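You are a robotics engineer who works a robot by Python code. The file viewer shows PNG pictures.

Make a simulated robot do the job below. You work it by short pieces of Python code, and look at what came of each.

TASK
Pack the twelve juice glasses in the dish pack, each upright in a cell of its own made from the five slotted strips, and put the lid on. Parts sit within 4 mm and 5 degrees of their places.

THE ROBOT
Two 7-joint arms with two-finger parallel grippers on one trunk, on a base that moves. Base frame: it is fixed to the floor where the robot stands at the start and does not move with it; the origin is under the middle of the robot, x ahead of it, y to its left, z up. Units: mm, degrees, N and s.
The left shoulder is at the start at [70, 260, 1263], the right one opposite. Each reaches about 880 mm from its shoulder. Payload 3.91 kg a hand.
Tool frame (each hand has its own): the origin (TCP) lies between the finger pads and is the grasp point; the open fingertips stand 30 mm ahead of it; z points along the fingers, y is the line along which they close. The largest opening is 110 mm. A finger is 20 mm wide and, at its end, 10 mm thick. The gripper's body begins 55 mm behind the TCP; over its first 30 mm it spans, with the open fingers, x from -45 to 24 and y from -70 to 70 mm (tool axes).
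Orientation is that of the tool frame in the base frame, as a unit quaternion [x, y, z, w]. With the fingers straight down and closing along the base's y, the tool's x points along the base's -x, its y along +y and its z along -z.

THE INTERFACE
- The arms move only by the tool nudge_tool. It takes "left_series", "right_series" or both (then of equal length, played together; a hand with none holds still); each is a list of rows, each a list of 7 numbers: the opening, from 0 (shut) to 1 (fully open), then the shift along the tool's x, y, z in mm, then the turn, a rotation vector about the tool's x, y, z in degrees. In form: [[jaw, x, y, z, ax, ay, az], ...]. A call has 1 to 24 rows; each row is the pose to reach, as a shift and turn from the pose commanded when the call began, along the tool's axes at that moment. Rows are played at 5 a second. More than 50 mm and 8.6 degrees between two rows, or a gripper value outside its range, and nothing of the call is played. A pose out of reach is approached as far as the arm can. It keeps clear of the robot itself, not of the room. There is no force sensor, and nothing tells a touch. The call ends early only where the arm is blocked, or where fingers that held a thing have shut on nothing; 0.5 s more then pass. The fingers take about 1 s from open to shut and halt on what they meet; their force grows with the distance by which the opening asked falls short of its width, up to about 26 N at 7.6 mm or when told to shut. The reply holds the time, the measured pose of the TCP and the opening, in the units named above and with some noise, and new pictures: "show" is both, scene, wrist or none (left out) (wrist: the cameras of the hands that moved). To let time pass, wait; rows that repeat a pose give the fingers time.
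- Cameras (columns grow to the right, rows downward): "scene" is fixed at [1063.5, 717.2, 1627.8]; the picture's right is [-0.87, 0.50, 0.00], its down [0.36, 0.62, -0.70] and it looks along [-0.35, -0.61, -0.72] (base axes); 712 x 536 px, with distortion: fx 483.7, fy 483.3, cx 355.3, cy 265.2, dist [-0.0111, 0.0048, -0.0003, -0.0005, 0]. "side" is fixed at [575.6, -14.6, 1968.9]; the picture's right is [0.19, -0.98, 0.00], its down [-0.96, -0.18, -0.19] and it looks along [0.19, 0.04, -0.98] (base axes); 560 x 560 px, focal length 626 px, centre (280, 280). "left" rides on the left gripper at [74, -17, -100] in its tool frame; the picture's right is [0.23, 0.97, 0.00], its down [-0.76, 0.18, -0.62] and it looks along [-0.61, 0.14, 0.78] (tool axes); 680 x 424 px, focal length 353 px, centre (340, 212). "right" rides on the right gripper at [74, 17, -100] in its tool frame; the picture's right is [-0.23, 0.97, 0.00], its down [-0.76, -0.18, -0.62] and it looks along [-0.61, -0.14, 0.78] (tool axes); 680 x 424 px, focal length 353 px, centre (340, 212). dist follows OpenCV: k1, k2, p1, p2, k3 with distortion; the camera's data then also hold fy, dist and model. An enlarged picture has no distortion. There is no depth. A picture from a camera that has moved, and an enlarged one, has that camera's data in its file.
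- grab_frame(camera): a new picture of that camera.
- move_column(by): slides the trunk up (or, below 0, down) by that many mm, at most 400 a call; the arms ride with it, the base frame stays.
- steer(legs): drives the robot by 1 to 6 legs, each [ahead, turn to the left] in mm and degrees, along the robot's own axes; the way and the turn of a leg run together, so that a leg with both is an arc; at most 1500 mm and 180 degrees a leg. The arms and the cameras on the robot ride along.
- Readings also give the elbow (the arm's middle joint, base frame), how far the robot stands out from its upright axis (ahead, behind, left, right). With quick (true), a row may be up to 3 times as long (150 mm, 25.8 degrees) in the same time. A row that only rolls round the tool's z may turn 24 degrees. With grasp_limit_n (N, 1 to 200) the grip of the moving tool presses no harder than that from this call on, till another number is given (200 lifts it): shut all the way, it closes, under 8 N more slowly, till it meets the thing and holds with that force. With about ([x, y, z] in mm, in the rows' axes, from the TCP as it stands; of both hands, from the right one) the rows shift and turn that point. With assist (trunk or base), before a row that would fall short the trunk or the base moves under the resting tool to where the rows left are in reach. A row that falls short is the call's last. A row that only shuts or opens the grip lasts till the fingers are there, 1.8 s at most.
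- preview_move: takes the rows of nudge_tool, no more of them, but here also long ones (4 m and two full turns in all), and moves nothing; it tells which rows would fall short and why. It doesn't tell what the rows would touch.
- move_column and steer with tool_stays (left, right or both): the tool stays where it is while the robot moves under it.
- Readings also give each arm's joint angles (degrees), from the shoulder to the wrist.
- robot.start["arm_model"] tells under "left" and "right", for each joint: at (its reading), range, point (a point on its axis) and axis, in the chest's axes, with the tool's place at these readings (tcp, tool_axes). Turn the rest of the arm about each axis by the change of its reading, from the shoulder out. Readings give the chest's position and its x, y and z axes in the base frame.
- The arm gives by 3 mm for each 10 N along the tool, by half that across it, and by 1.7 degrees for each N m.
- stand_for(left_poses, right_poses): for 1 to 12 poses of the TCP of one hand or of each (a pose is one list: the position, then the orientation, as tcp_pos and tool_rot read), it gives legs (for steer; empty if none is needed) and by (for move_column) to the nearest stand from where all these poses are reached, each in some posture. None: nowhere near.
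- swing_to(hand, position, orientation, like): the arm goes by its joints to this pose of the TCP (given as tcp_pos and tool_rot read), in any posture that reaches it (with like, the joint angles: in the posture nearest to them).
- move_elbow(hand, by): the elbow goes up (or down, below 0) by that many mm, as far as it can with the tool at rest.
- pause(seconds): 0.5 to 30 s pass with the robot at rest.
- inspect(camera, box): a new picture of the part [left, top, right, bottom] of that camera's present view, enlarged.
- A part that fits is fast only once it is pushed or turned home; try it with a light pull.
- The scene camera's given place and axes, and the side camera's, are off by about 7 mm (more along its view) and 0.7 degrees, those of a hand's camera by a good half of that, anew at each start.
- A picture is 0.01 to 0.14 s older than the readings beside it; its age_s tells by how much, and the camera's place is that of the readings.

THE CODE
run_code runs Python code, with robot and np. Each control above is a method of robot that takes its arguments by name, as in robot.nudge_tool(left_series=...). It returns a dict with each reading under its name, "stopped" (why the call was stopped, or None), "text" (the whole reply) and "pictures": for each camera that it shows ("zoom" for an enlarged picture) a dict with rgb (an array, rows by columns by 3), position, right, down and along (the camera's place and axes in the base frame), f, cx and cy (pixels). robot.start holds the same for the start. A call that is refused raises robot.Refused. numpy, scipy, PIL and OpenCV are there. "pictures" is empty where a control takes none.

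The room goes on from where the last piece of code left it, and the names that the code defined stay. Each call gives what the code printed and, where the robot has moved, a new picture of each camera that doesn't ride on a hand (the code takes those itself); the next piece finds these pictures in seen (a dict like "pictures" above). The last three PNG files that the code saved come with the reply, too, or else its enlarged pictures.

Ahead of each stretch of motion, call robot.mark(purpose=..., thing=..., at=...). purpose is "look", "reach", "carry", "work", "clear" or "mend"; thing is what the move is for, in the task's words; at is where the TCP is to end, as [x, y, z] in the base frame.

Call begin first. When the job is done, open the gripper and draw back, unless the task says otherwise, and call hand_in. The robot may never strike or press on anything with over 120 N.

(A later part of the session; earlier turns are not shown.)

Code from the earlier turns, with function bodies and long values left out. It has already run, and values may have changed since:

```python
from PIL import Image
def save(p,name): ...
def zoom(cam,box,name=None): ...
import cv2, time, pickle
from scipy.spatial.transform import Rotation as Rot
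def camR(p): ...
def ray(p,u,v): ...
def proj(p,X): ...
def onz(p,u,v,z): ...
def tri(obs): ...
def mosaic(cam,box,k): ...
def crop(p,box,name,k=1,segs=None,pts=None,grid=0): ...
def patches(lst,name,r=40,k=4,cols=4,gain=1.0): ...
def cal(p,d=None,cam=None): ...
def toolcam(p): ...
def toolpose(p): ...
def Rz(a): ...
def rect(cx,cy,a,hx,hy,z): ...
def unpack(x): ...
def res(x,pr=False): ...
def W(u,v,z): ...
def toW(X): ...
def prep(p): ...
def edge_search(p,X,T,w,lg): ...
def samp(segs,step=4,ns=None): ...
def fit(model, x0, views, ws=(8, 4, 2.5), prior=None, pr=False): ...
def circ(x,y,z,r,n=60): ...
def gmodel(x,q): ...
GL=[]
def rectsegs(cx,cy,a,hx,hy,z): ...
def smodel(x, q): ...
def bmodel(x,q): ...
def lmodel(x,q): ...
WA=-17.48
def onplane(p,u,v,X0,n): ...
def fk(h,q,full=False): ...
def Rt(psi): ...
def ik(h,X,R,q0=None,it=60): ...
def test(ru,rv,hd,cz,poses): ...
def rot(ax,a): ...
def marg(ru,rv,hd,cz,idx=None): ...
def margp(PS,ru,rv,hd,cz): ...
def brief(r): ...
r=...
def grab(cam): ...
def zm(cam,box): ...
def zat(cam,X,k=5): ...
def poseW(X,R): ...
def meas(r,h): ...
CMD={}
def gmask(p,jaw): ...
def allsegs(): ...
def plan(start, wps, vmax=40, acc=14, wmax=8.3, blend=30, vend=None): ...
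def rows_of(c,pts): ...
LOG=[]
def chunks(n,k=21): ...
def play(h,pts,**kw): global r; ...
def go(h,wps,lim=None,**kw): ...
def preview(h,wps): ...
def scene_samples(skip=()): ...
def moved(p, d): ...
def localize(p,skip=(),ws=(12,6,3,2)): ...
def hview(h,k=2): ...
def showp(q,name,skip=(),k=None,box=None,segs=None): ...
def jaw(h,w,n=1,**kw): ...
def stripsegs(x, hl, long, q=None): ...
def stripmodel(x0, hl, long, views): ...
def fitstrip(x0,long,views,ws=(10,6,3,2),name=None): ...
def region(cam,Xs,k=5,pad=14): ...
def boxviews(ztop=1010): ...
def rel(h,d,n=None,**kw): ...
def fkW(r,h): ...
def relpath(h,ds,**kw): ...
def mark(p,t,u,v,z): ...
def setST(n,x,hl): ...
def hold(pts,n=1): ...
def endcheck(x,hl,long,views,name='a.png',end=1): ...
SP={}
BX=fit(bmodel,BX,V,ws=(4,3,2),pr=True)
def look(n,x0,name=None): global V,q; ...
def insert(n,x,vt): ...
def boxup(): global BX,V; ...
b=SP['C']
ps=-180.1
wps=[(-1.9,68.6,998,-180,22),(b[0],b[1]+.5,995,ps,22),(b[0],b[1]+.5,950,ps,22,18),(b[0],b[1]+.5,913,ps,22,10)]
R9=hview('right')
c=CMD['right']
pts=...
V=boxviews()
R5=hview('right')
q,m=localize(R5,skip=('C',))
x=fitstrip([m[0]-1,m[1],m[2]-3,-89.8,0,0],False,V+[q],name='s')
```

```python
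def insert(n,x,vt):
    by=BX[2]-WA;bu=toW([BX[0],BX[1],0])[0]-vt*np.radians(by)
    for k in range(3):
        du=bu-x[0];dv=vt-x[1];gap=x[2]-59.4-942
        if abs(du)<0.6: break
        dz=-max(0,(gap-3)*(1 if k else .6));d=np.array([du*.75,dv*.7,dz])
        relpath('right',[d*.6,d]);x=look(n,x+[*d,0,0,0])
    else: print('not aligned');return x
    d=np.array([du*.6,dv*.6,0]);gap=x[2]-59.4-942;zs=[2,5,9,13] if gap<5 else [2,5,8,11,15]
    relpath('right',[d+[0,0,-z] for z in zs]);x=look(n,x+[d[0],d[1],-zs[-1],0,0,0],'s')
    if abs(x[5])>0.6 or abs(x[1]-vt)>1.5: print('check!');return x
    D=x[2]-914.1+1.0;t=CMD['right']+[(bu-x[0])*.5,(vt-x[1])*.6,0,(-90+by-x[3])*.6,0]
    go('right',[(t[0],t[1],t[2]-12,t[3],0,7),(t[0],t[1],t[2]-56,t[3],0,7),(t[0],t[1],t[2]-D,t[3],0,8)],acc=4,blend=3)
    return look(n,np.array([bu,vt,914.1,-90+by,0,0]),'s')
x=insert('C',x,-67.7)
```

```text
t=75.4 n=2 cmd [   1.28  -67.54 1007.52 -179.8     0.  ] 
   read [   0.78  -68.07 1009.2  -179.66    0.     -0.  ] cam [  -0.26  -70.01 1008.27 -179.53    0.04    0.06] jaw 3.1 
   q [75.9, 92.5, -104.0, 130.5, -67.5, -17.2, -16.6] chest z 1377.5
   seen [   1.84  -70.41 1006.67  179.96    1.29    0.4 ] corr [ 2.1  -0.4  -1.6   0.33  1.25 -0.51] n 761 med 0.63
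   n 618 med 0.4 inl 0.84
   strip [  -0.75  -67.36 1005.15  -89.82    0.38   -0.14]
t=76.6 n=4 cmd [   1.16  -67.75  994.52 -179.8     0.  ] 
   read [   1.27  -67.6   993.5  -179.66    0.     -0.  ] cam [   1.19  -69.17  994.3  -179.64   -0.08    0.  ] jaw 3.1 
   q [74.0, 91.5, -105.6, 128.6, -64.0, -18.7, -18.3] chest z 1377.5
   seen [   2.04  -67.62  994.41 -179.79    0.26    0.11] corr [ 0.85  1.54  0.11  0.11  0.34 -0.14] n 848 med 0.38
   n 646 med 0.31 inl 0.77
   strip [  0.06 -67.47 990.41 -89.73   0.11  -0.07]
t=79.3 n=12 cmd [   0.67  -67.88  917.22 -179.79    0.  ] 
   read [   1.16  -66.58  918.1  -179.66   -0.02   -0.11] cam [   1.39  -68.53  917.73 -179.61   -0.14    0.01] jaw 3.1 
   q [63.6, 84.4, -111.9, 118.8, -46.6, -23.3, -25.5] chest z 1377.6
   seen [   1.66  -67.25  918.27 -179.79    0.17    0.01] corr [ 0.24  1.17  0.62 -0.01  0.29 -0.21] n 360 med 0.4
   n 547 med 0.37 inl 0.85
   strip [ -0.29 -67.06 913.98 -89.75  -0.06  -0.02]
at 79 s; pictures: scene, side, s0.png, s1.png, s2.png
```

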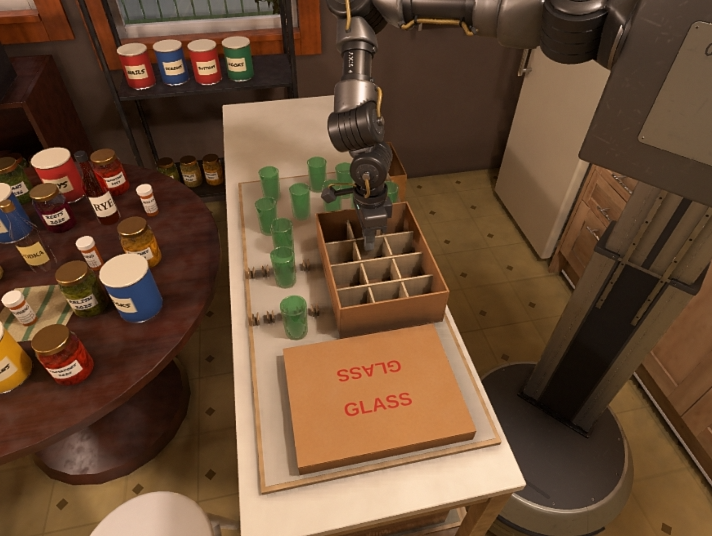

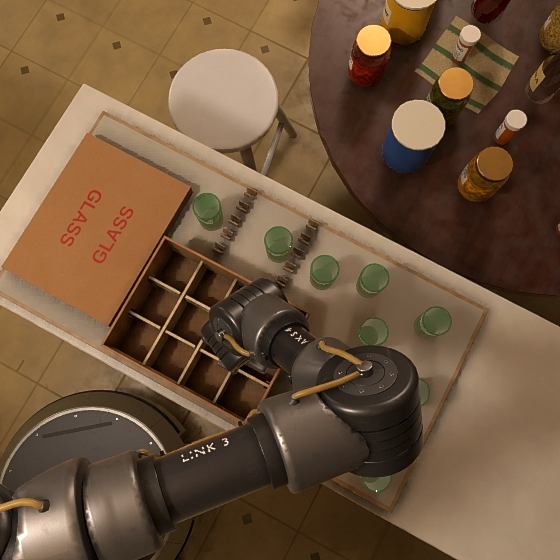

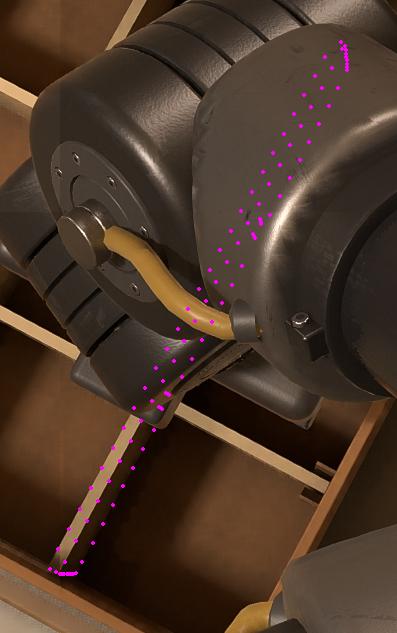

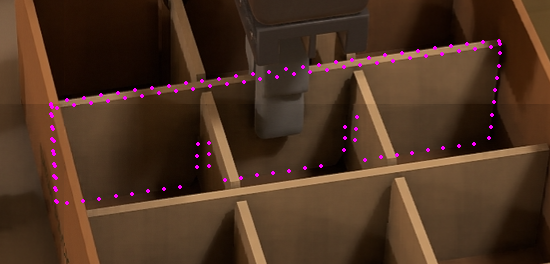

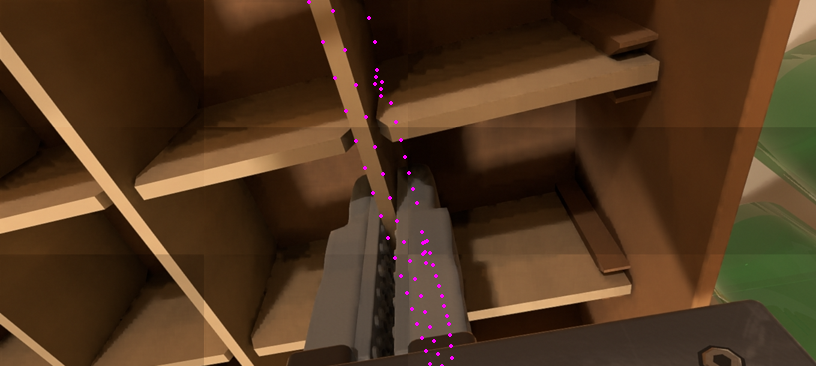

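```python
setST('C',x,100.8)
GW={i:toW(g[:3]) for i,g in enumerate(GL)}
JOBS=[(0,1,102),(1,1,34),(2,0,102),(3,0,34),(4,1,-34),(5,0,-34),(10,1,-102),(6,0,-102),(7,-1,102),(8,-1,34),(9,-1,-34),(11,-1,-102)]
def cellpose(row,v):
    corner=row!=0 and abs(v)>100
    ps=-135 if corner or (row==0 and abs(v)<100) else (-150 if row else -120)
    l=np.array([row*(67.2 if corner else 68.3),np.sign(v)*(101.2 if corner else 102.3 if abs(v)>100 else 34),0])
    by=BX[2]-WA;c=toW([BX[0],BX[1],0])+Rz(by)@l;return c[0],c[1],ps+by
def clearance(p,ps,w,others):
    out=99
    for o in others:
        l=np.abs(Rz(-ps)@(np.r_[o[:2],0]-np.r_[p[:2],0]));out=min(out,np.hypot(max(0,l[0]-10),max(0,l[1]-w/2-10))-24.9)
    return out
left=set(GW)
for i,row,v in JOBS:
    left.discard(i);print(i,np.round(cellpose(row,v),1),round(clearance(GW[i],cellpose(row,v)[2],66,[GW[j] for j in left]),1))
mark('clear','third short slotted strip',1,-68,990)
jaw('right',22)
g=GW[0];ps=cellpose(1,102)[2];c=CMD['right'];mark('reach','juice glass',g[0],g[1],946)
go('right',[(c[0],c[1],1002,c[3],30),(g[0],g[1],1002,ps,66),(g[0],g[1],975,ps,66,18),(g[0],g[1],946,ps,66,10)],blend=22)
def inhand(p,x0=(0,0,14),name=None):
    t=toolcam(p);prep(t)
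    def md(x,q):
        A=circ(0,0,0,24.9,120);B=circ(0,0,0,21.9,120);R=Rot.from_rotvec(np.radians([x[3],x[4],0])).as_matrix()
        return np.vstack([A[0],B[0]])@R.T+x[:3],np.vstack([A[1],B[1]])@R.T
    x=fit(md,[*x0,0,0],[t],ws=(10,6,3,2),prior=[3,3,2,1,1],pr=True);print('   rim in tool',x)
    if name: crop(cal(t),[300,0,1000,650],name,1,pts=md(x,None)[0][::3])
    return x
x=inhand(hview('right'),name='a.png');boxup()
for n,x0,lg in(('L1',[-34.8,0,914,0.3,0,0],True),('L2',[33,0,914,0.3,0,0],True),('B',[-.8,0,914,-90,0,0],False),('A',[-1,68,914,-90,0,0],False),('C',[-1,-67.5,914,-90,0,0],False)): SP[n]=fitstrip(x0,lg,V,ws=(4,3,2));setST(n,SP[n],134.75 if lg else 100.8)
save(V[1],'b.png')
```

```text
0 [  65.4  102.  -134.7] 77.6
1 [  66.8   34.8 -149.7] 30.0
2 [  -1.8  102.8 -119.7] 26.8
3 [  -1.5   34.5 -134.7] 51.4
4 [  67.2  -33.2 -149.7] 38.6
5 [  -1.1  -33.5 -134.7] 21.5
10 [  66.4 -100.4 -134.7] 7.3
6 [  -0.8 -101.8 -119.7] 2.0
7 [ -69.   101.3 -134.7] 9.4
8 [ -69.8   34.1 -149.7] 62.4
9 [ -69.4  -33.9 -149.7] 58.2
11 [ -68.  -101.1 -134.7] 99
t=80.2 n=1 cmd [   0.67  -67.88  917.22 -179.79   22.  ] 
   read [   0.75  -66.29  917.7  -179.66   -0.02   -0.11] cam [   0.94  -68.25  917.35 -179.59   -0.12    0.02] jaw 22.1 
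   q [63.6, 84.3, -111.9, 118.8, -46.5, -23.4, -25.4] chest z 1377.5
t=83.5 n=14 cmd [ 185.06  105.44  946.   -134.71   66.  ] 
   read [ 186.25  102.73  945.6  -134.39    0.12    0.2 ] cam [ 188.01  102.71  945.94 -134.37   -0.03    0.18] jaw 65.9 
   q [78.3, 55.5, -106.6, 80.5, -62.9, -2.3, -70.9] chest z 1376.9
   n 139 med 0.85 inl 0.56
   rim in tool [ 1.01  0.46 11.27 -1.18  0.33]
   n 750 med 0.15 inl 0.98
box [ -1.3    0.49 941.81] 0.2960062913640442
   n 683 med 0.38 inl 0.85
   strip [-35.14   0.22 914.23   0.39  -0.26   0.13]
   n 630 med 0.32 inl 0.84
   strip [ 32.81   0.65 914.38   0.37   0.17   0.14]
   n 527 med 0.44 inl 0.78
   strip [ -0.84   0.17 913.74 -90.09   0.65  -0.23]
   n 462 med 0.38 inl 0.78
   strip [ -0.82  67.86 914.26 -90.11   1.05  -0.48]
   n 594 med 0.32 inl 0.87
   strip [ -0.3  -67.13 914.   -89.77   0.07  -0.09]
at 84 s; pictures: scene, side, a.png, b.png
```

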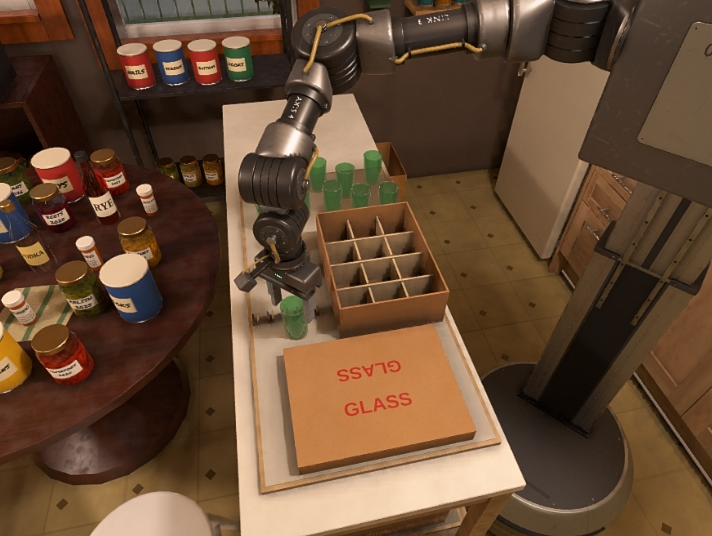

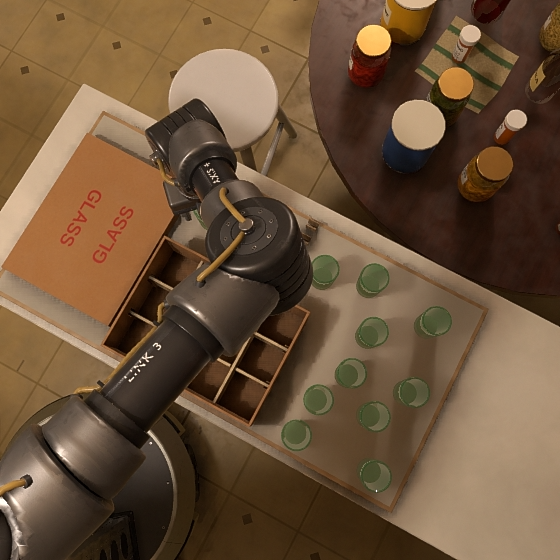

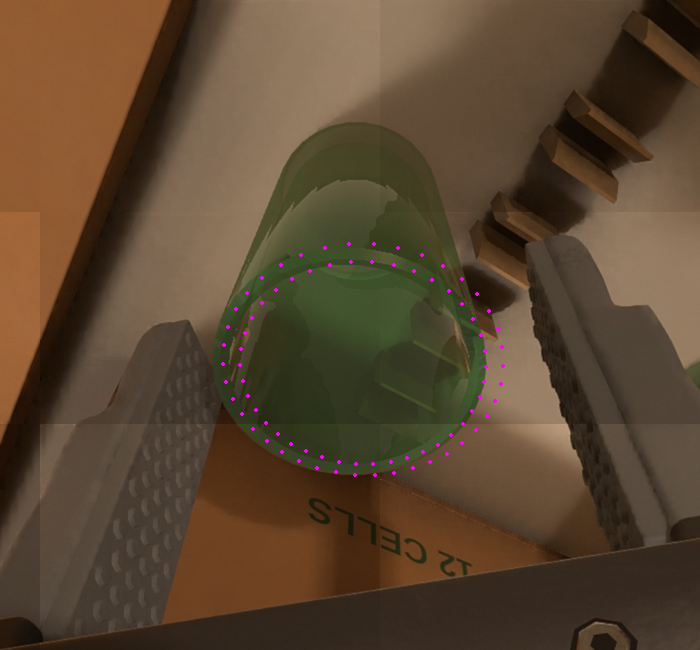

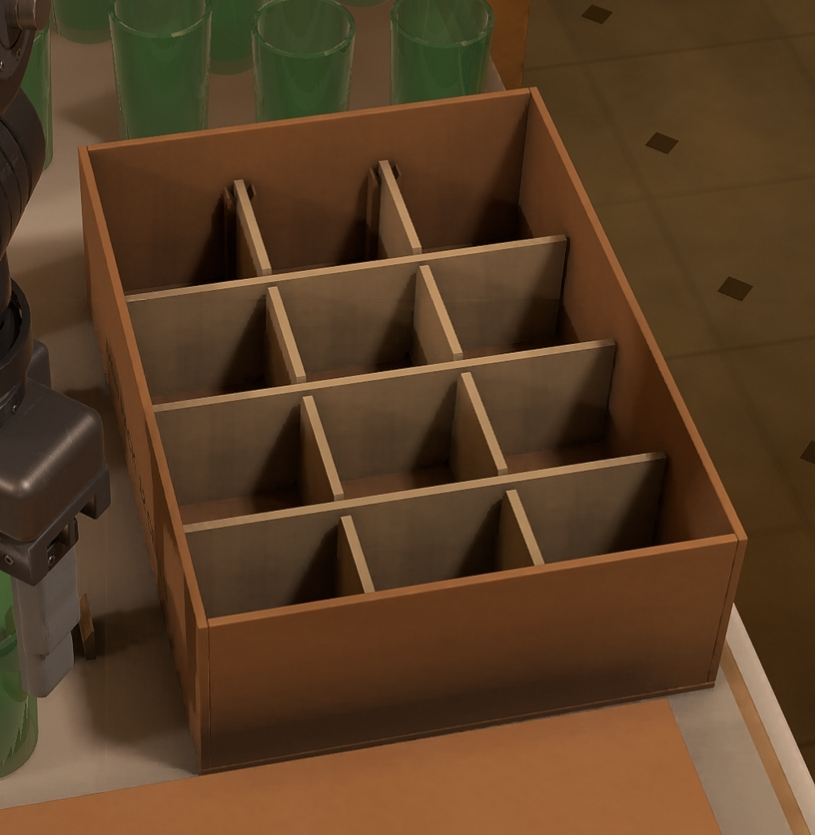

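```python
def score(q,X,T,cap=0.08):
    if 'gx' not in q:
        lg=cv2.GaussianBlur(q['lg'],(0,0),0.8);q['gx']=cv2.Sobel(lg,cv2.CV_32F,1,0)/8;q['gy']=cv2.Sobel(lg,cv2.CV_32F,0,1)/8
    a=proj(q,X);t=proj(q,X+T*.5)-a;t/=np.linalg.norm(t,axis=1)[:,None];H,Wd=q['lg'].shape[:2];i=np.clip(a.astype(int),0,[Wd-1,H-1])
    g=np.linalg.norm(-t[:,1:2]*q['gx'][i[:,1],i[:,0]]+t[:,0:1]*q['gy'][i[:,1],i[:,0]],axis=1);return np.sqrt(np.minimum(g,cap)).mean()
def inhand(p,z0=14,name=None,dz=(0,)):
    t=toolcam(p);prep(t);q=cal(t);A=circ(0,0,0,24.9,120);B=circ(0,0,0,21.9,120);X0=np.vstack([A[0],B[0]]);T0=np.vstack([A[1],B[1]])
    best=max((score(q,X0+[a,b,z0+c],T0),a,b,z0+c) for a in np.arange(-4,4.1,.5) for b in np.arange(-4,4.1,.5) for c in dz)
    md=lambda x,q:(X0+x,T0)
    x=fit(md,best[1:],[t],ws=(3,2),prior=[3,3,1]);print('   rim in tool',x)
    if name:
        pts=np.vstack([(X0+x)[::3],circ(x[0],x[1],x[2]+81.4,22,40)[0]]);crop(q,[300,0,1000,650],name,1,pts=pts)
    return x
jaw('right',0,grasp_limit_n=14)
x=inhand(hview('right'),name='a.png')
u,v,ps=cellpose(1,102);mark('carry','juice glass',u,v,950);c=CMD['right']
if 44<r['right_gripper_width']<52:
    go('right',[(c[0],c[1],960,ps,0,18),(c[0],c[1],1066,ps,0),(u,v,1066,ps,0),(u,v,1020,ps,0,22),(u,v,977,ps,0,13)],blend=22)
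    R5=hview('right');x=inhand(R5,name='b.png',dz=(0,1,2));q,m=localize(R5,skip=(0,),ws=(6,3,2));showp(zat('scene',W(u,v,950),5),'c.png',k=1)
```

```text
t=84.8 n=1 cmd [ 185.06  105.44  946.   -134.71    0.  ] 
   read [ 187.66  103.91  946.9  -134.39    0.12    0.2 ] cam [ 188.54  102.41  947.02 -134.37   -0.03    0.21] jaw 49.1 
   q [78.3, 55.5, -106.6, 80.5, -63.0, -2.2, -70.9] chest z 1376.8
   rim in tool [-0.32 -0.23 13.72]
t=87.8 n=13 cmd [  65.38  102.04  977.   -134.7     0.  ] 
   read [  65.13  101.49  977.7  -134.39    0.12    0.2 ] cam [  65.74  101.52  979.06 -134.37    0.09    0.2 ] jaw 49.1 
   q [87.1, 60.9, -116.9, 113.4, -62.9, -12.6, -46.5] chest z 1378.7
   rim in tool [-0.35 -0.17 13.74]
   seen [  66.02  101.96  978.71 -134.48    0.16    0.11] corr [ 0.28  0.44 -0.34 -0.09  0.08 -0.12] n 487 med 0.28
at 88 s; pictures: scene, side, a.png, b.png, c.png
```

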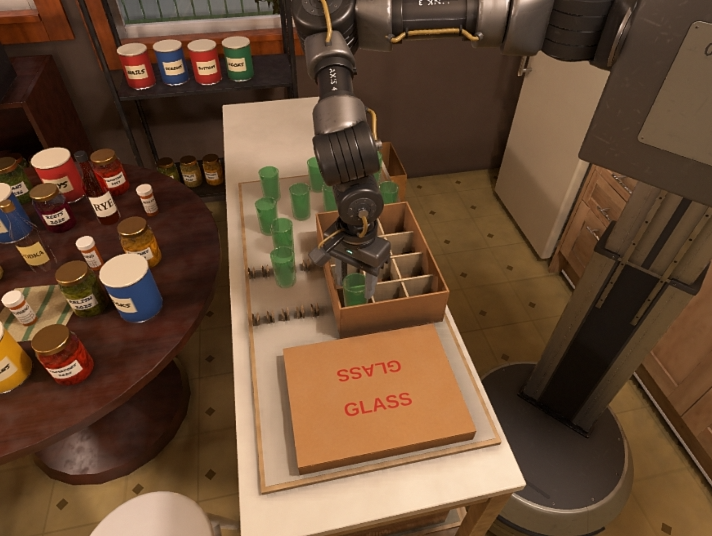

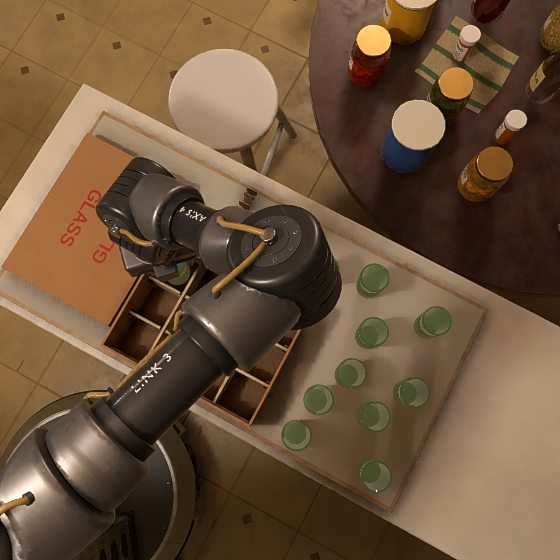

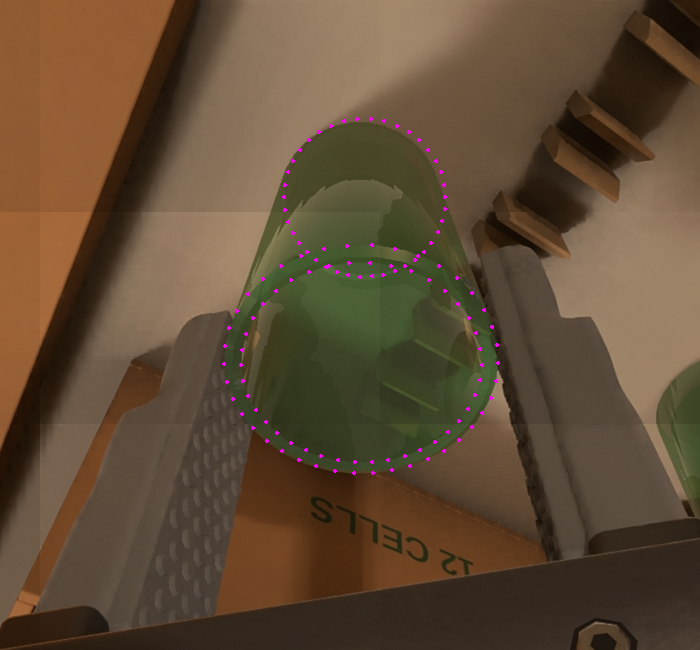

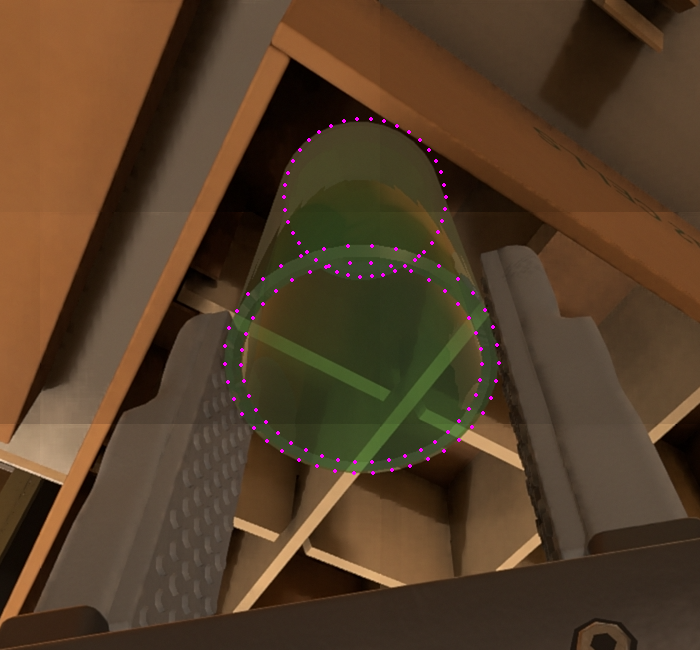

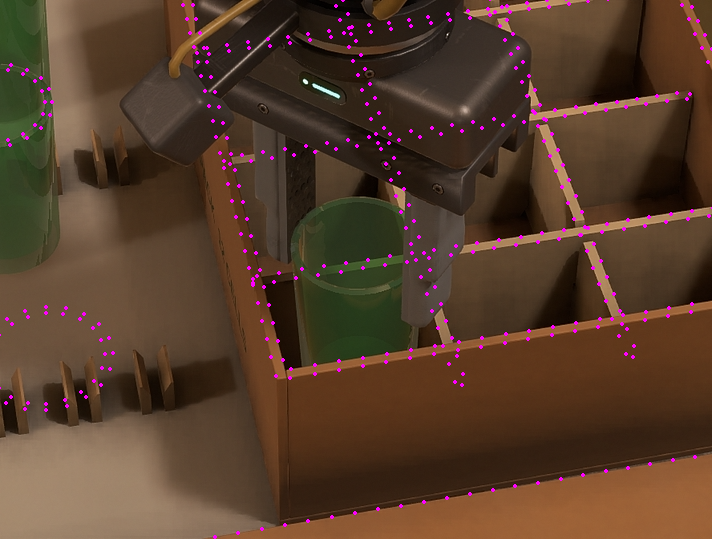

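```python
go('right',[(u-.2,v,949.4,ps,0,8)],acc=5)
R5=hview('right');x=inhand(R5,name='a.png',dz=(0,-1,1))
def togl(i,ps,w=66):
    g=GW[i];c=CMD['right'].copy()
    mark('clear','juice glass',c[0],c[1],1000)
    jaw('right',55)
    mark('reach','juice glass',g[0],g[1],946)
    go('right',[(c[0],c[1],976,c[3],55,11),(c[0],c[1],1004,c[3],55),(g[0]-.6,g[1]+.8,1004,ps,w),(g[0]-.6,g[1]+.8,975,ps,w,15),(g[0]-.6,g[1]+.8,946,ps,w,9)],blend=20)
    return inhand(hview('right'),name='b.png')
PL={}
def findglass(i,u,v,views):
    qs=[]
    for p in views: prep(p);qs.append(cal(p))
    best=max((sum(score(q,*gmodel([*W(u+a,v+b,936),24.9,21.9],None)) for q in qs),a,b) for a in np.arange(-6,6.1,.5) for b in np.arange(-6,6.1,.5))
    x=fit(gmodel,[*W(u+best[1],v+best[2],936),24.9,21.9],views,ws=(3,2),prior=[3,3,2,.05,.05]);GL[i]=x
    l=Rz(-BX[2])@(x[:3]-[BX[0],BX[1],0]);PL[i]=l;print('glass',i,'in box frame',l);return x
togl(1,cellpose(1,34)[2]);boxup();findglass(0,u,v,V);showp(V[1],'c.png',k=1)
```

```text
t=89.2 n=5 cmd [  65.18  102.04  949.4  -134.7     0.  ] 
   read [  66.05  100.21  950.9  -134.39    0.12    0.2 ] cam [  65.44   99.64  951.79 -134.32   -0.05    0.21] jaw 49.1 
   q [83.1, 59.7, -117.3, 110.5, -59.4, -14.3, -48.6] chest z 1378.6
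   rim in tool [-0.36 -0.18 13.81]
t=89.7 n=1 cmd [  65.18  102.04  949.4  -134.7    55.  ] 
   read [  66.4   100.43  951.   -134.39    0.12    0.2 ] cam [  65.77   99.87  951.8  -134.32   -0.04    0.22] jaw 55.2 
   q [83.1, 59.7, -117.2, 110.4, -59.4, -14.3, -48.7] chest z 1378.7
t=92.7 n=13 cmd [ 190.23  -32.08  946.   -149.7    66.  ] 
   read [ 190.5   -32.96  945.7  -149.89   -0.12    0.3 ] cam [ 188.84  -33.03  946.46 -149.72   -0.09    0.31] jaw 65.9 
   q [83.5, 70.2, -118.7, 83.6, -54.9, 1.6, -66.5] chest z 1377.5
   rim in tool [ 0.41  1.51 13.98]
   n 713 med 0.16 inl 0.96
box [ -1.28   0.54 941.85] 0.30124092777257516
glass 0 in box frame [ 65.18 101.6  936.21]
at 93 s; pictures: scene, side, a.png, b.png, c.png
```

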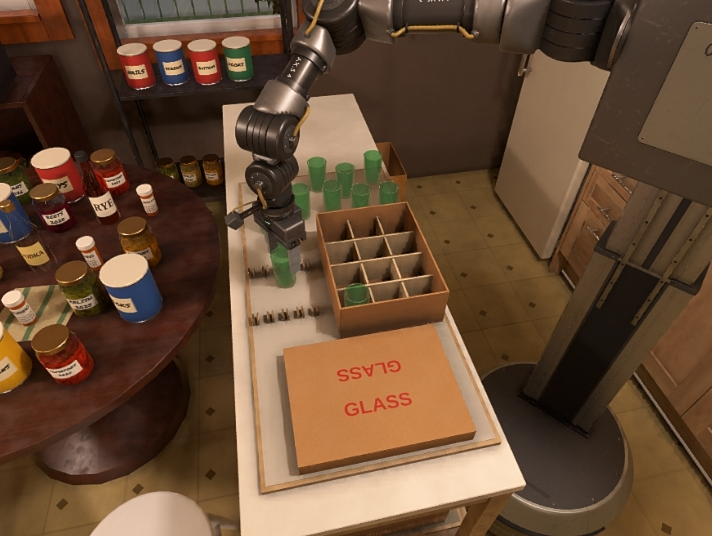

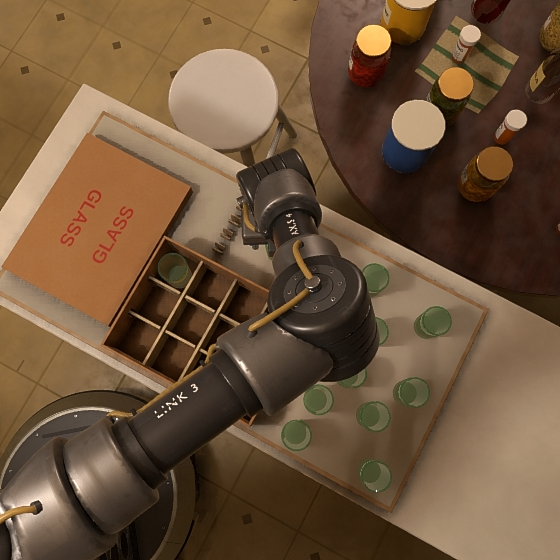

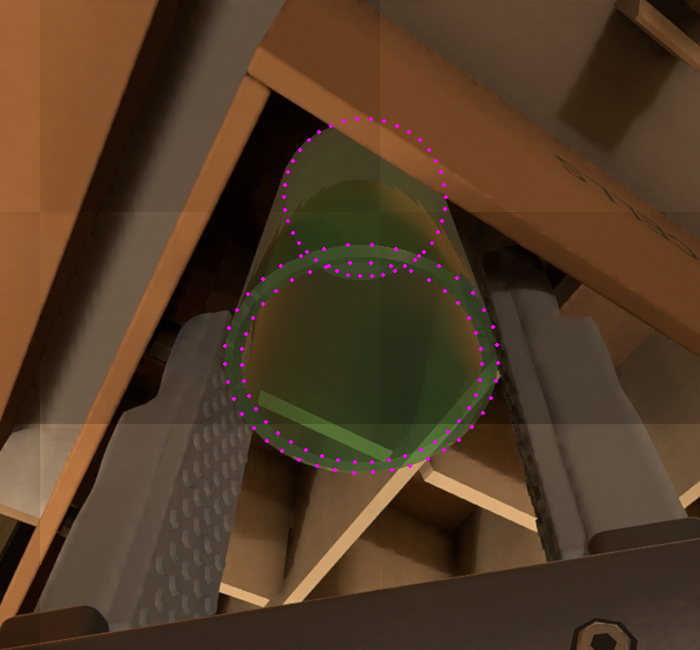

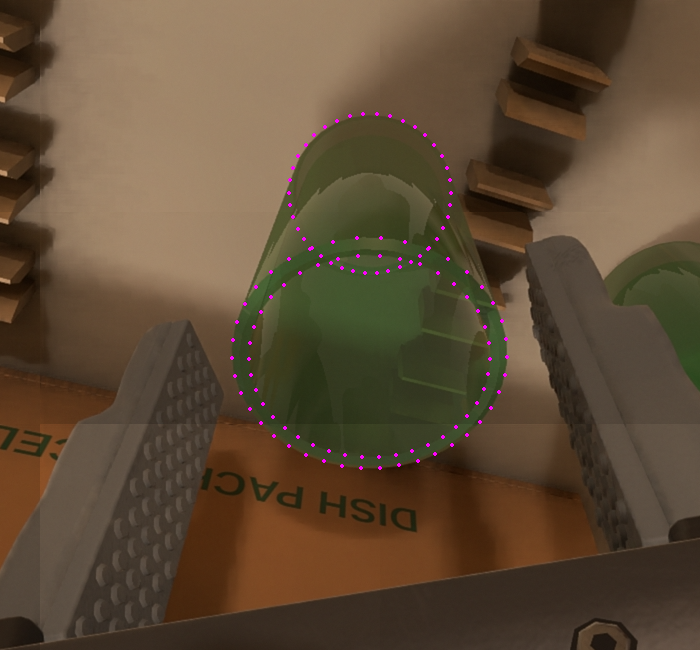

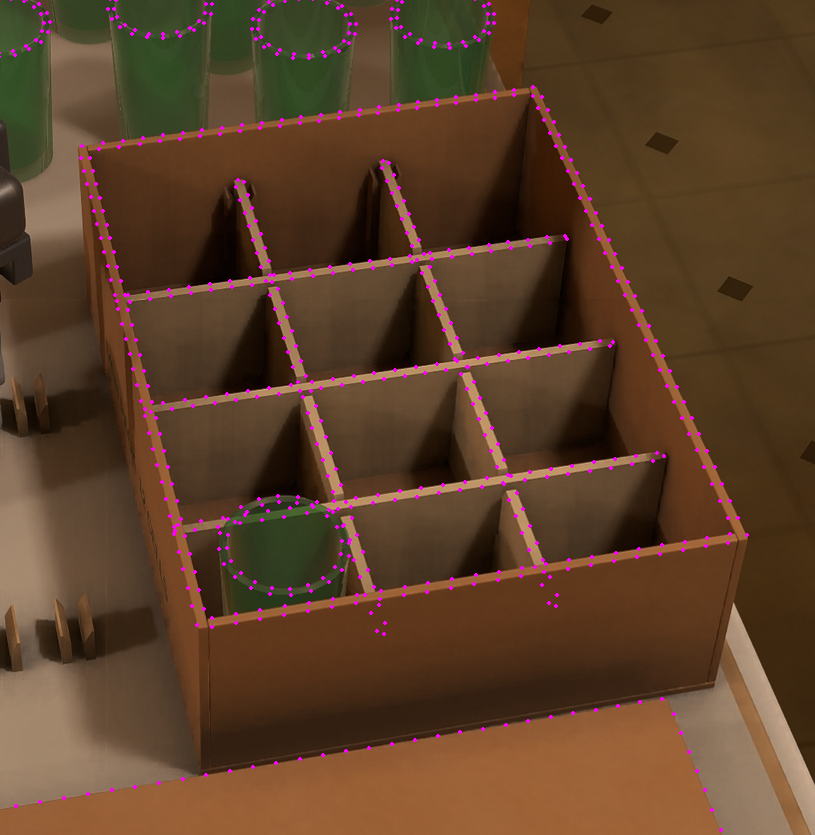

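```python
def gshow(ids,views,name,k=2,rr=90):
    ims=[]
    for i in ids:
        for p in views:
            q=cal(p);c=proj(q,GL[i][:3])[0];q2=dict(q);q2['rgb']=np.clip(q['rgb']*1.7,0,255);ims.append(crop(q2,[c[0]-rr,c[1]-rr,c[0]+rr,c[1]+rr],None,k,pts=gmodel(GL[i],None)[0][::3]))
    w=2*rr*k;cols=max(1,int(1150//w));out=Image.new('RGB',(int(w*min(cols,len(ims))),int(w*-(-len(ims)//cols))))
    for j,im in enumerate(ims): out.paste(im,(int(j%cols*w),int(j//cols*w)))
    out.save(name)
gshow([0],V,'a.png',3)
```

```text
at 93 s; pictures: a.png
```

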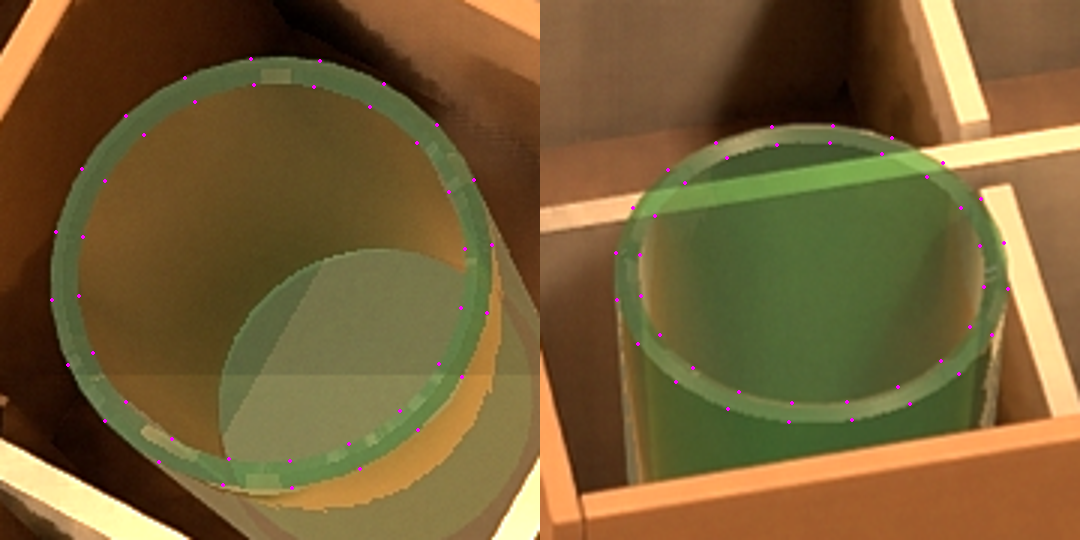

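```python
def localize2(p,skip=()):
    X,T=scene_samples(skip);prep(p);q=cal(p);score(q,X[:3],T[:3]);a=proj(q,X);H,Wd=p['rgb'].shape[:2]
    ok=(a>10).all(1)&(a<[Wd-10,H-10]).all(1);ok[ok]&=p['mask'][a[ok,1].astype(int),a[ok,0].astype(int)]==0;X,T=X[ok],T[ok]
    b=max((score(q,X-Rz(WA)@[a,b,c],T),a,b,c) for a in np.arange(-3,3.1,.5) for b in np.arange(-3,3.1,.5) for c in(-2,-1,0,1))
    return localize(moved(p,np.r_[b[1:],0,0,0]),skip,ws=(4,3,2))
q,m=localize2(R5,skip=(0,));showp(q,'a.png')
for h,c,a,b in LOG: print(c[:4],((a+b)/2)[:3]-c[:3])
```

```text
seen [  64.69  101.22  951.62 -134.47    0.11    0.08] corr [-0.25  0.08 -0.17 -0.13  0.16 -0.14] n 348 med 0.26
[141.7   0.  960.  -90. ] [-0.92 -4.34 -2.01]
[141.75   0.   916.   -90.  ] [-0.62  1.49  1.11]
[141.75   0.   916.   -90.  ] [-0.07  1.57  1.04]
[ -34.     2.6 1014.   -90. ] [ 3.77 -0.83 -0.36]
[ -37.8     2.1  1014.    -90.25] [ 1.42 -0.91  0.04]
[-35.6    2.4  983.   -90.05] [ 0.79 -0.85 -0.72]
[-34.9    2.1  922.5  -89.85] [ 0.12 -0.57  0.74]
[-34.9    2.1  922.5  -89.85] [-0.37 -0.38  0.27]
[231.5   4.  914.  -90. ] [ 0.65 -0.01  0.07]
[231.5   4.  914.  -90. ] [ 0.97  0.06 -0.  ]
[  32.5     3.6  1012.    -89.85] [ 0.25 -2.22  0.14]
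[  33.5     5.2  1007.5   -89.85] [-0.78 -0.74  0.86]
[ 33.9   4.9 994.5 -90. ] [-0.34 -0.52  1.98]
[ 34.29   4.73 915.44 -90.08] [-1.09 -0.6   2.18]
[ 34.29   4.73 915.44 -90.08] [-1.04 -1.38 -0.39]
[ 263.04 -107.42  913.    -88.26] [-0.08  0.26  0.12]
[ 263.04 -107.42  913.    -88.26] [ 0.37  0.24 -0.18]
[  -1.     0.  1012.  -180.1] [-0.33 -0.53  1.57]
[   0.4    -0.02 1006.68 -180.1 ] [-0.72 -0.97  0.77]
[   0.5     0.38  993.68 -180.1 ] [-0.29 -1.06  1.61]
[   0.27    0.8   914.57 -180.03] [-0.42 -2.54  2.53]
[   0.27    0.8   914.57 -180.03] [-0.16 -2.14  1.39]
[255.   266.56 913.   -96.69] [ 0.95 -1.57  0.93]
[255.   266.56 913.   -96.69] [ 1.11 -1.55  0.71]
[  -1.    69.3 1010.  -180. ] [ 1.11 -2.23  0.47]
[  -1.78   69.36 1007.99 -180.  ] [ 0.67 -1.3   1.67]
[  -1.97   69.31  994.99 -180.  ] [-0.21  0.33  1.12]
[  -1.91   68.9   915.89 -180.12] [-0.3  -2.61  1.6 ]
[  -1.91   68.9   915.89 -180.12] [-0.03 -1.83  0.35]
[  25.98 -412.82  913.   -180.1 ] [ 0.95 -2.42  0.24]
[  25.98 -412.82  913.   -180.1 ] [ 0.7  -1.08  1.29]
[  -0.6  -67.3 1010.  -179.8] [-0.83 -0.45  3.2 ]
[   1.28  -67.54 1007.52 -179.8 ] [-1.02 -1.5   1.21]
[   1.16  -67.75  994.52 -179.8 ] [ 0.06 -0.64 -0.62]
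[   0.67  -67.88  917.22 -179.79] [0.61 0.32 0.7 ]
[   0.67  -67.88  917.22 -179.79] [0.18 0.61 0.31]
[ 185.06  105.44  946.   -134.71] [ 2.07 -2.71 -0.23]
[ 185.06  105.44  946.   -134.71] [ 3.04 -2.28  0.96]
[  65.38  102.04  977.   -134.7 ] [ 0.05 -0.53  1.38]
[  65.18  102.04  949.4  -134.7 ] [ 0.57 -2.12  1.95]
[  65.18  102.04  949.4  -134.7 ] [ 0.91 -1.89  2.  ]
[ 190.23  -32.08  946.   -149.7 ] [-0.56 -0.92  0.08]
at 93 s; pictures: a.png
```

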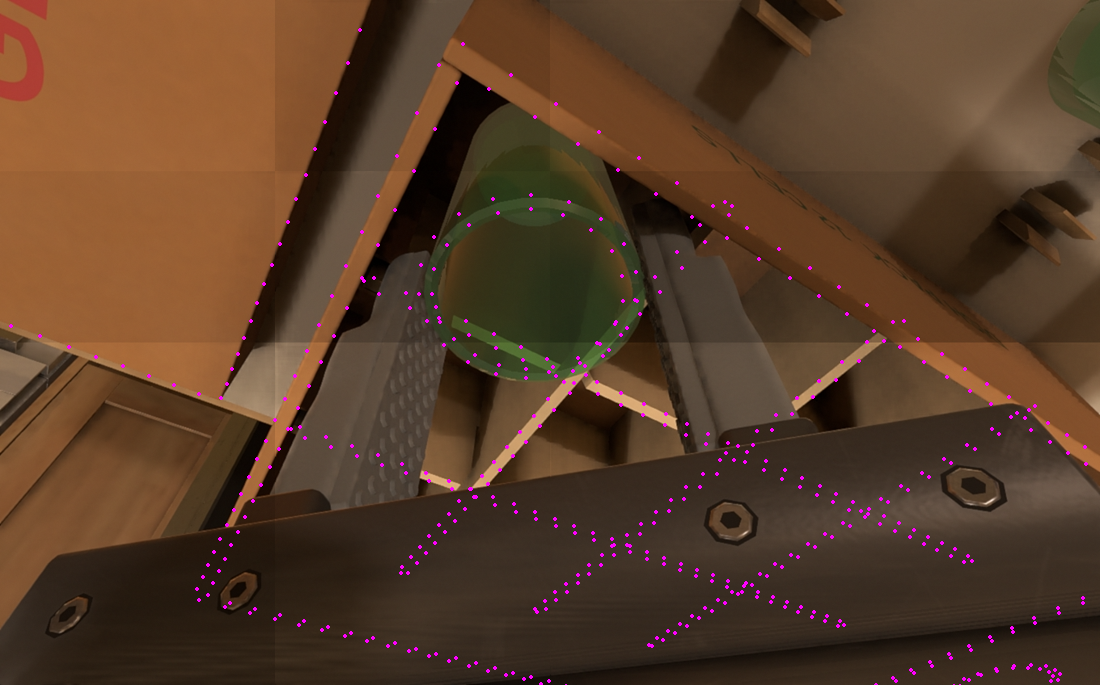

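```python
def cellpose(row,v):
    corner=row!=0 and abs(v)>100
    ps=-135 if corner or (row==0 and abs(v)<100) else (-150 if row else -120)
    if (row,v)==(0,102): ps=-92
    l=np.array([row*(67.8 if corner else 68.4),np.sign(v)*(101.8 if corner else 102.4 if abs(v)>100 else 34),0])
    by=BX[2]-WA;c=toW([BX[0],BX[1],0])+Rz(by)@l;return c[0],c[1],ps+by
BIAS=np.array([0.4,0.6,0]);SK=set()
def carry(i,row,vv):
    global R5
    jaw('right',0,grasp_limit_n=14);assert 46<r['right_gripper_width']<52
    x=inhand(hview('right'));u,v,ps=cellpose(row,vv);c=CMD['right'].copy()
    t=np.array([u,v,0])+BIAS-Rt(ps)@[x[0],x[1],0];zt=936+x[2]-1.7+BIAS[2]
    mark('carry','juice glass',u,v,950)
    go('right',[(c[0],c[1],960,c[3],0,18),(c[0],c[1],1066,c[3],0),(t[0],t[1],1066,ps,0),(t[0],t[1],1020,ps,0,22),(t[0],t[1],975,ps,0,15),(t[0],t[1],956,ps,0,10),(t[0],t[1],zt,ps,0,4)],blend=22)
    R5=hview('right');x=inhand(R5,name='a.png',dz=(0,-1,1));q,m=localize2(R5,skip=(i,))
    g=m[:3]+Rt(ps)@x;e=g-[u,v,936.1];print('   glass err',e);return e
def togl(i,ps,wr=60,w=66):
    g=GW[i]+BIAS*[0,1,1];c=CMD['right'].copy()
    mark('clear','juice glass',c[0],c[1],1000)
    jaw('right',wr)
    mark('reach','juice glass',g[0],g[1],946)
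    go('right',[(c[0],c[1],976,c[3],wr,10),(c[0],c[1],1004,c[3],wr),(g[0],g[1],1004,ps,w),(g[0],g[1],975,ps,w,15),(g[0],g[1],946+BIAS[2],ps,w,9)],blend=20)
    return inhand(hview('right'),name='b.png')
def cycle(k,nxt=True):
    i,row,vv=JOBS[k];e=carry(i,row,vv);u,v,_=cellpose(row,vv)
    if np.hypot(e[0],e[1])>2.0 or e[2]>1.3: print('look first');return False
    if nxt: return after(k)
def after(k,wr=None,w=66):
    i,row,vv=JOBS[k];u,v,_=cellpose(row,vv);j=JOBS[k+1]
    x=togl(j[0],cellpose(*j[1:])[2],wr=wr or (55 if row and abs(vv)>100 else 60),w=w);boxup();findglass(i,u,v,V);gshow([i],V,'c.png');return np.abs(x[:2]).max()<3.2
cycle(1)
```

```text
t=94.2 n=1 cmd [ 190.23  -32.08  946.   -149.7     0.  ] 
   read [ 190.31  -33.02  946.1  -149.89    0.03    0.36] cam [ 188.61  -33.04  946.85 -149.71   -0.01    0.33] jaw 47.4 
   q [83.6, 70.2, -118.7, 83.6, -55.0, 1.7, -66.6] chest z 1377.5
   rim in tool [ 0.48 -0.26 13.86]
t=98.0 n=17 cmd [  67.06   35.03  948.16 -149.7     0.  ] 
   read [  66.84   33.46  949.8  -149.89   -0.12    0.3 ] cam [  66.68   32.21  951.02 -149.8    -0.19    0.35] jaw 47.2 
   q [82.4, 69.7, -118.5, 111.9, -57.0, -15.0, -42.5] chest z 1379.9
   rim in tool [ 0.6  -0.21 13.65]
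   seen [  67.44   34.45  950.61 -149.98   -0.06    0.45] corr [-0.25 -0.26 -0.41  0.1   0.13 -0.17] n 571 med 0.44
   glass err [0.91 0.04 0.85]
t=99.0 n=1 cmd [  67.06   35.03  948.16 -149.7    60.  ] 
   read [  67.     33.94  949.1  -149.89    0.03    0.36] cam [  66.98   33.78  948.08 -149.65    0.02    0.34] jaw 60.3 
   q [82.2, 69.6, -118.5, 111.7, -56.7, -15.0, -42.7] chest z 1378.9
t=102.8 n=16 cmd [ 183.65 -125.5   946.    -91.7    66.  ] 
   read [ 184.47 -125.34  944.5   -91.64    0.02    0.16] cam [ 182.92 -125.57  945.63  -91.5     0.12    0.25] jaw 66.0 
   q [85.4, 79.0, -123.8, 81.1, -51.8, 4.8, -135.3] chest z 1377.8
   rim in tool [-1.71  0.67 13.17]
   n 743 med 0.16 inl 0.98
box [ -1.28   0.51 941.82] 0.30097867920125054
glass 1 in box frame [ 69.87  32.94 936.23]
at 103 s; pictures: scene, side, a.png, b.png, c.png
```

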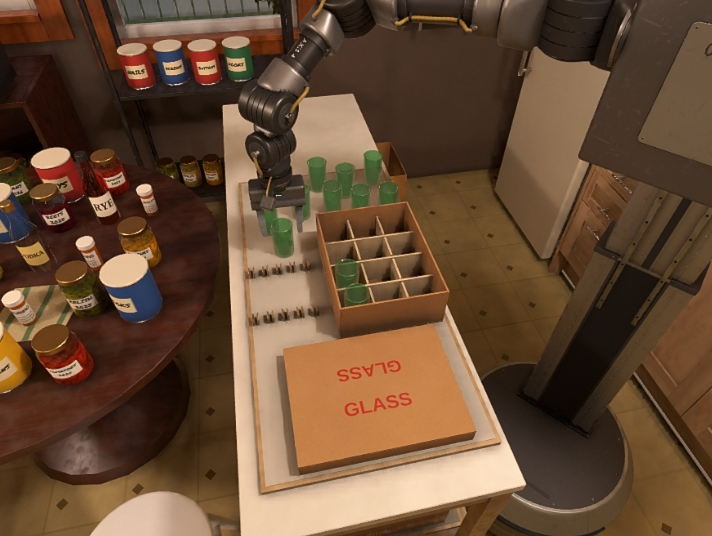

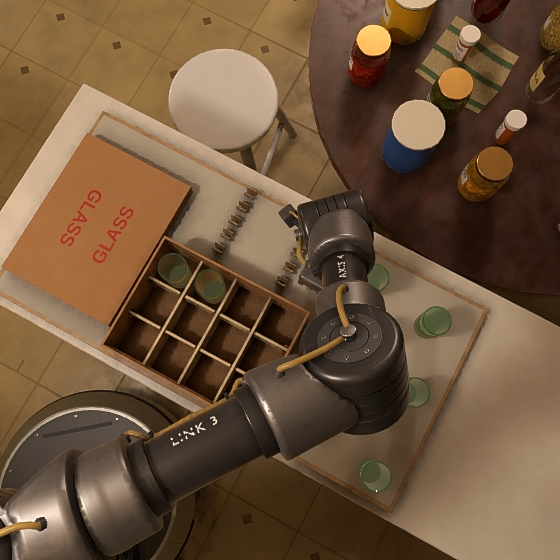

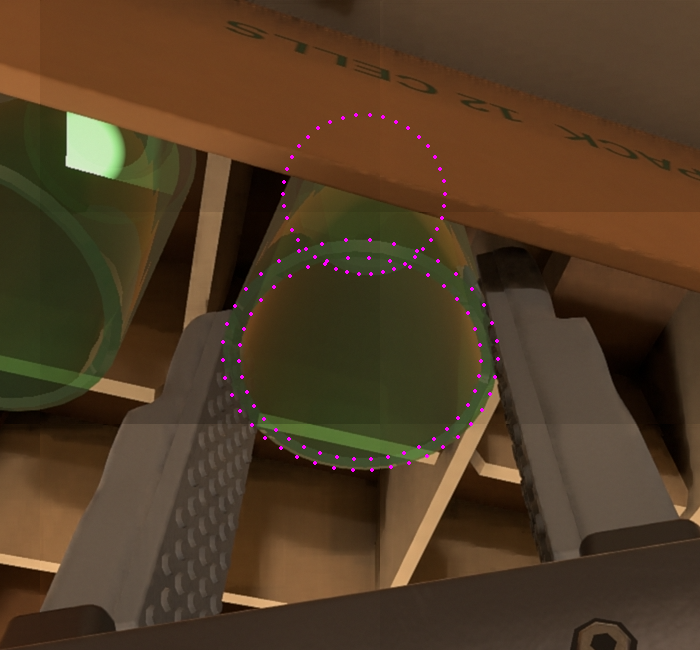

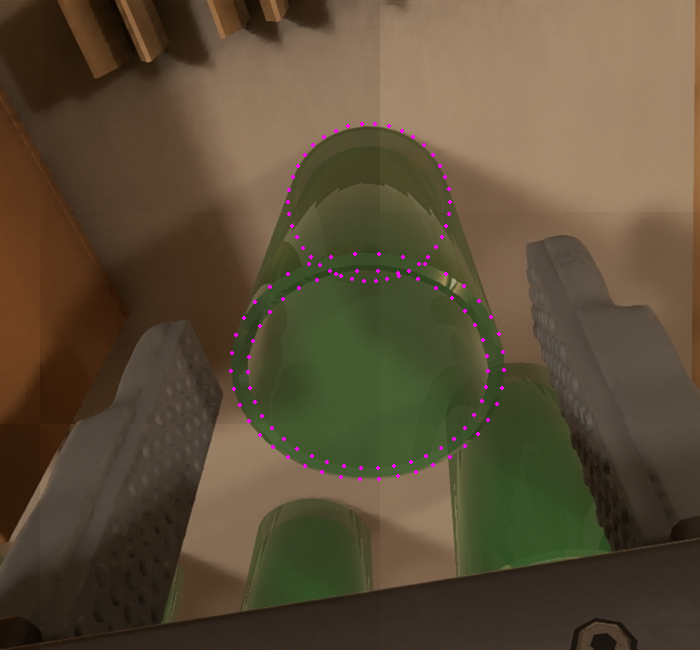

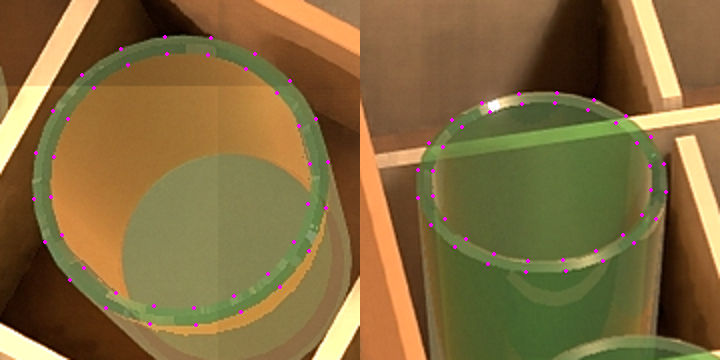

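```python
BIAS=np.array([0.1,0.6,0])
e=carry(*JOBS[2]);showp(R5,'b.png')
```

```text
t=104.1 n=1 cmd [ 183.65 -125.5   946.    -91.7     0.  ] 
   read [ 184.62 -125.5   944.6   -91.64    0.02    0.16] cam [ 182.96 -125.62  945.68  -91.5     0.23    0.23] jaw 48.6 
   q [85.4, 79.0, -123.7, 80.9, -52.0, 4.9, -135.3] chest z 1377.8
   rim in tool [-1.81 -0.24 13.36]
t=108.7 n=21 cmd [ -1.43 105.32 947.66 -91.7    0.  ] 
   read [  1.28 105.81 948.9  -91.64  -0.14   0.18] cam [  0.15 103.85 951.19 -91.44  -0.04   0.15] jaw 48.6 
   q [81.0, 57.6, -118.5, 121.9, -60.4, -22.5, -79.6] chest z 1377.6
   rim in tool [-1.45 -0.17 12.76]
   seen [ -1.   106.07 949.52 -91.63  -0.15   0.12] corr [-0.15  0.22  0.33 -0.03 -0.11 -0.19] n 489 med 0.3
   glass err [0.61 1.71 0.67]
at 109 s; pictures: scene, side, a.png, b.png
```

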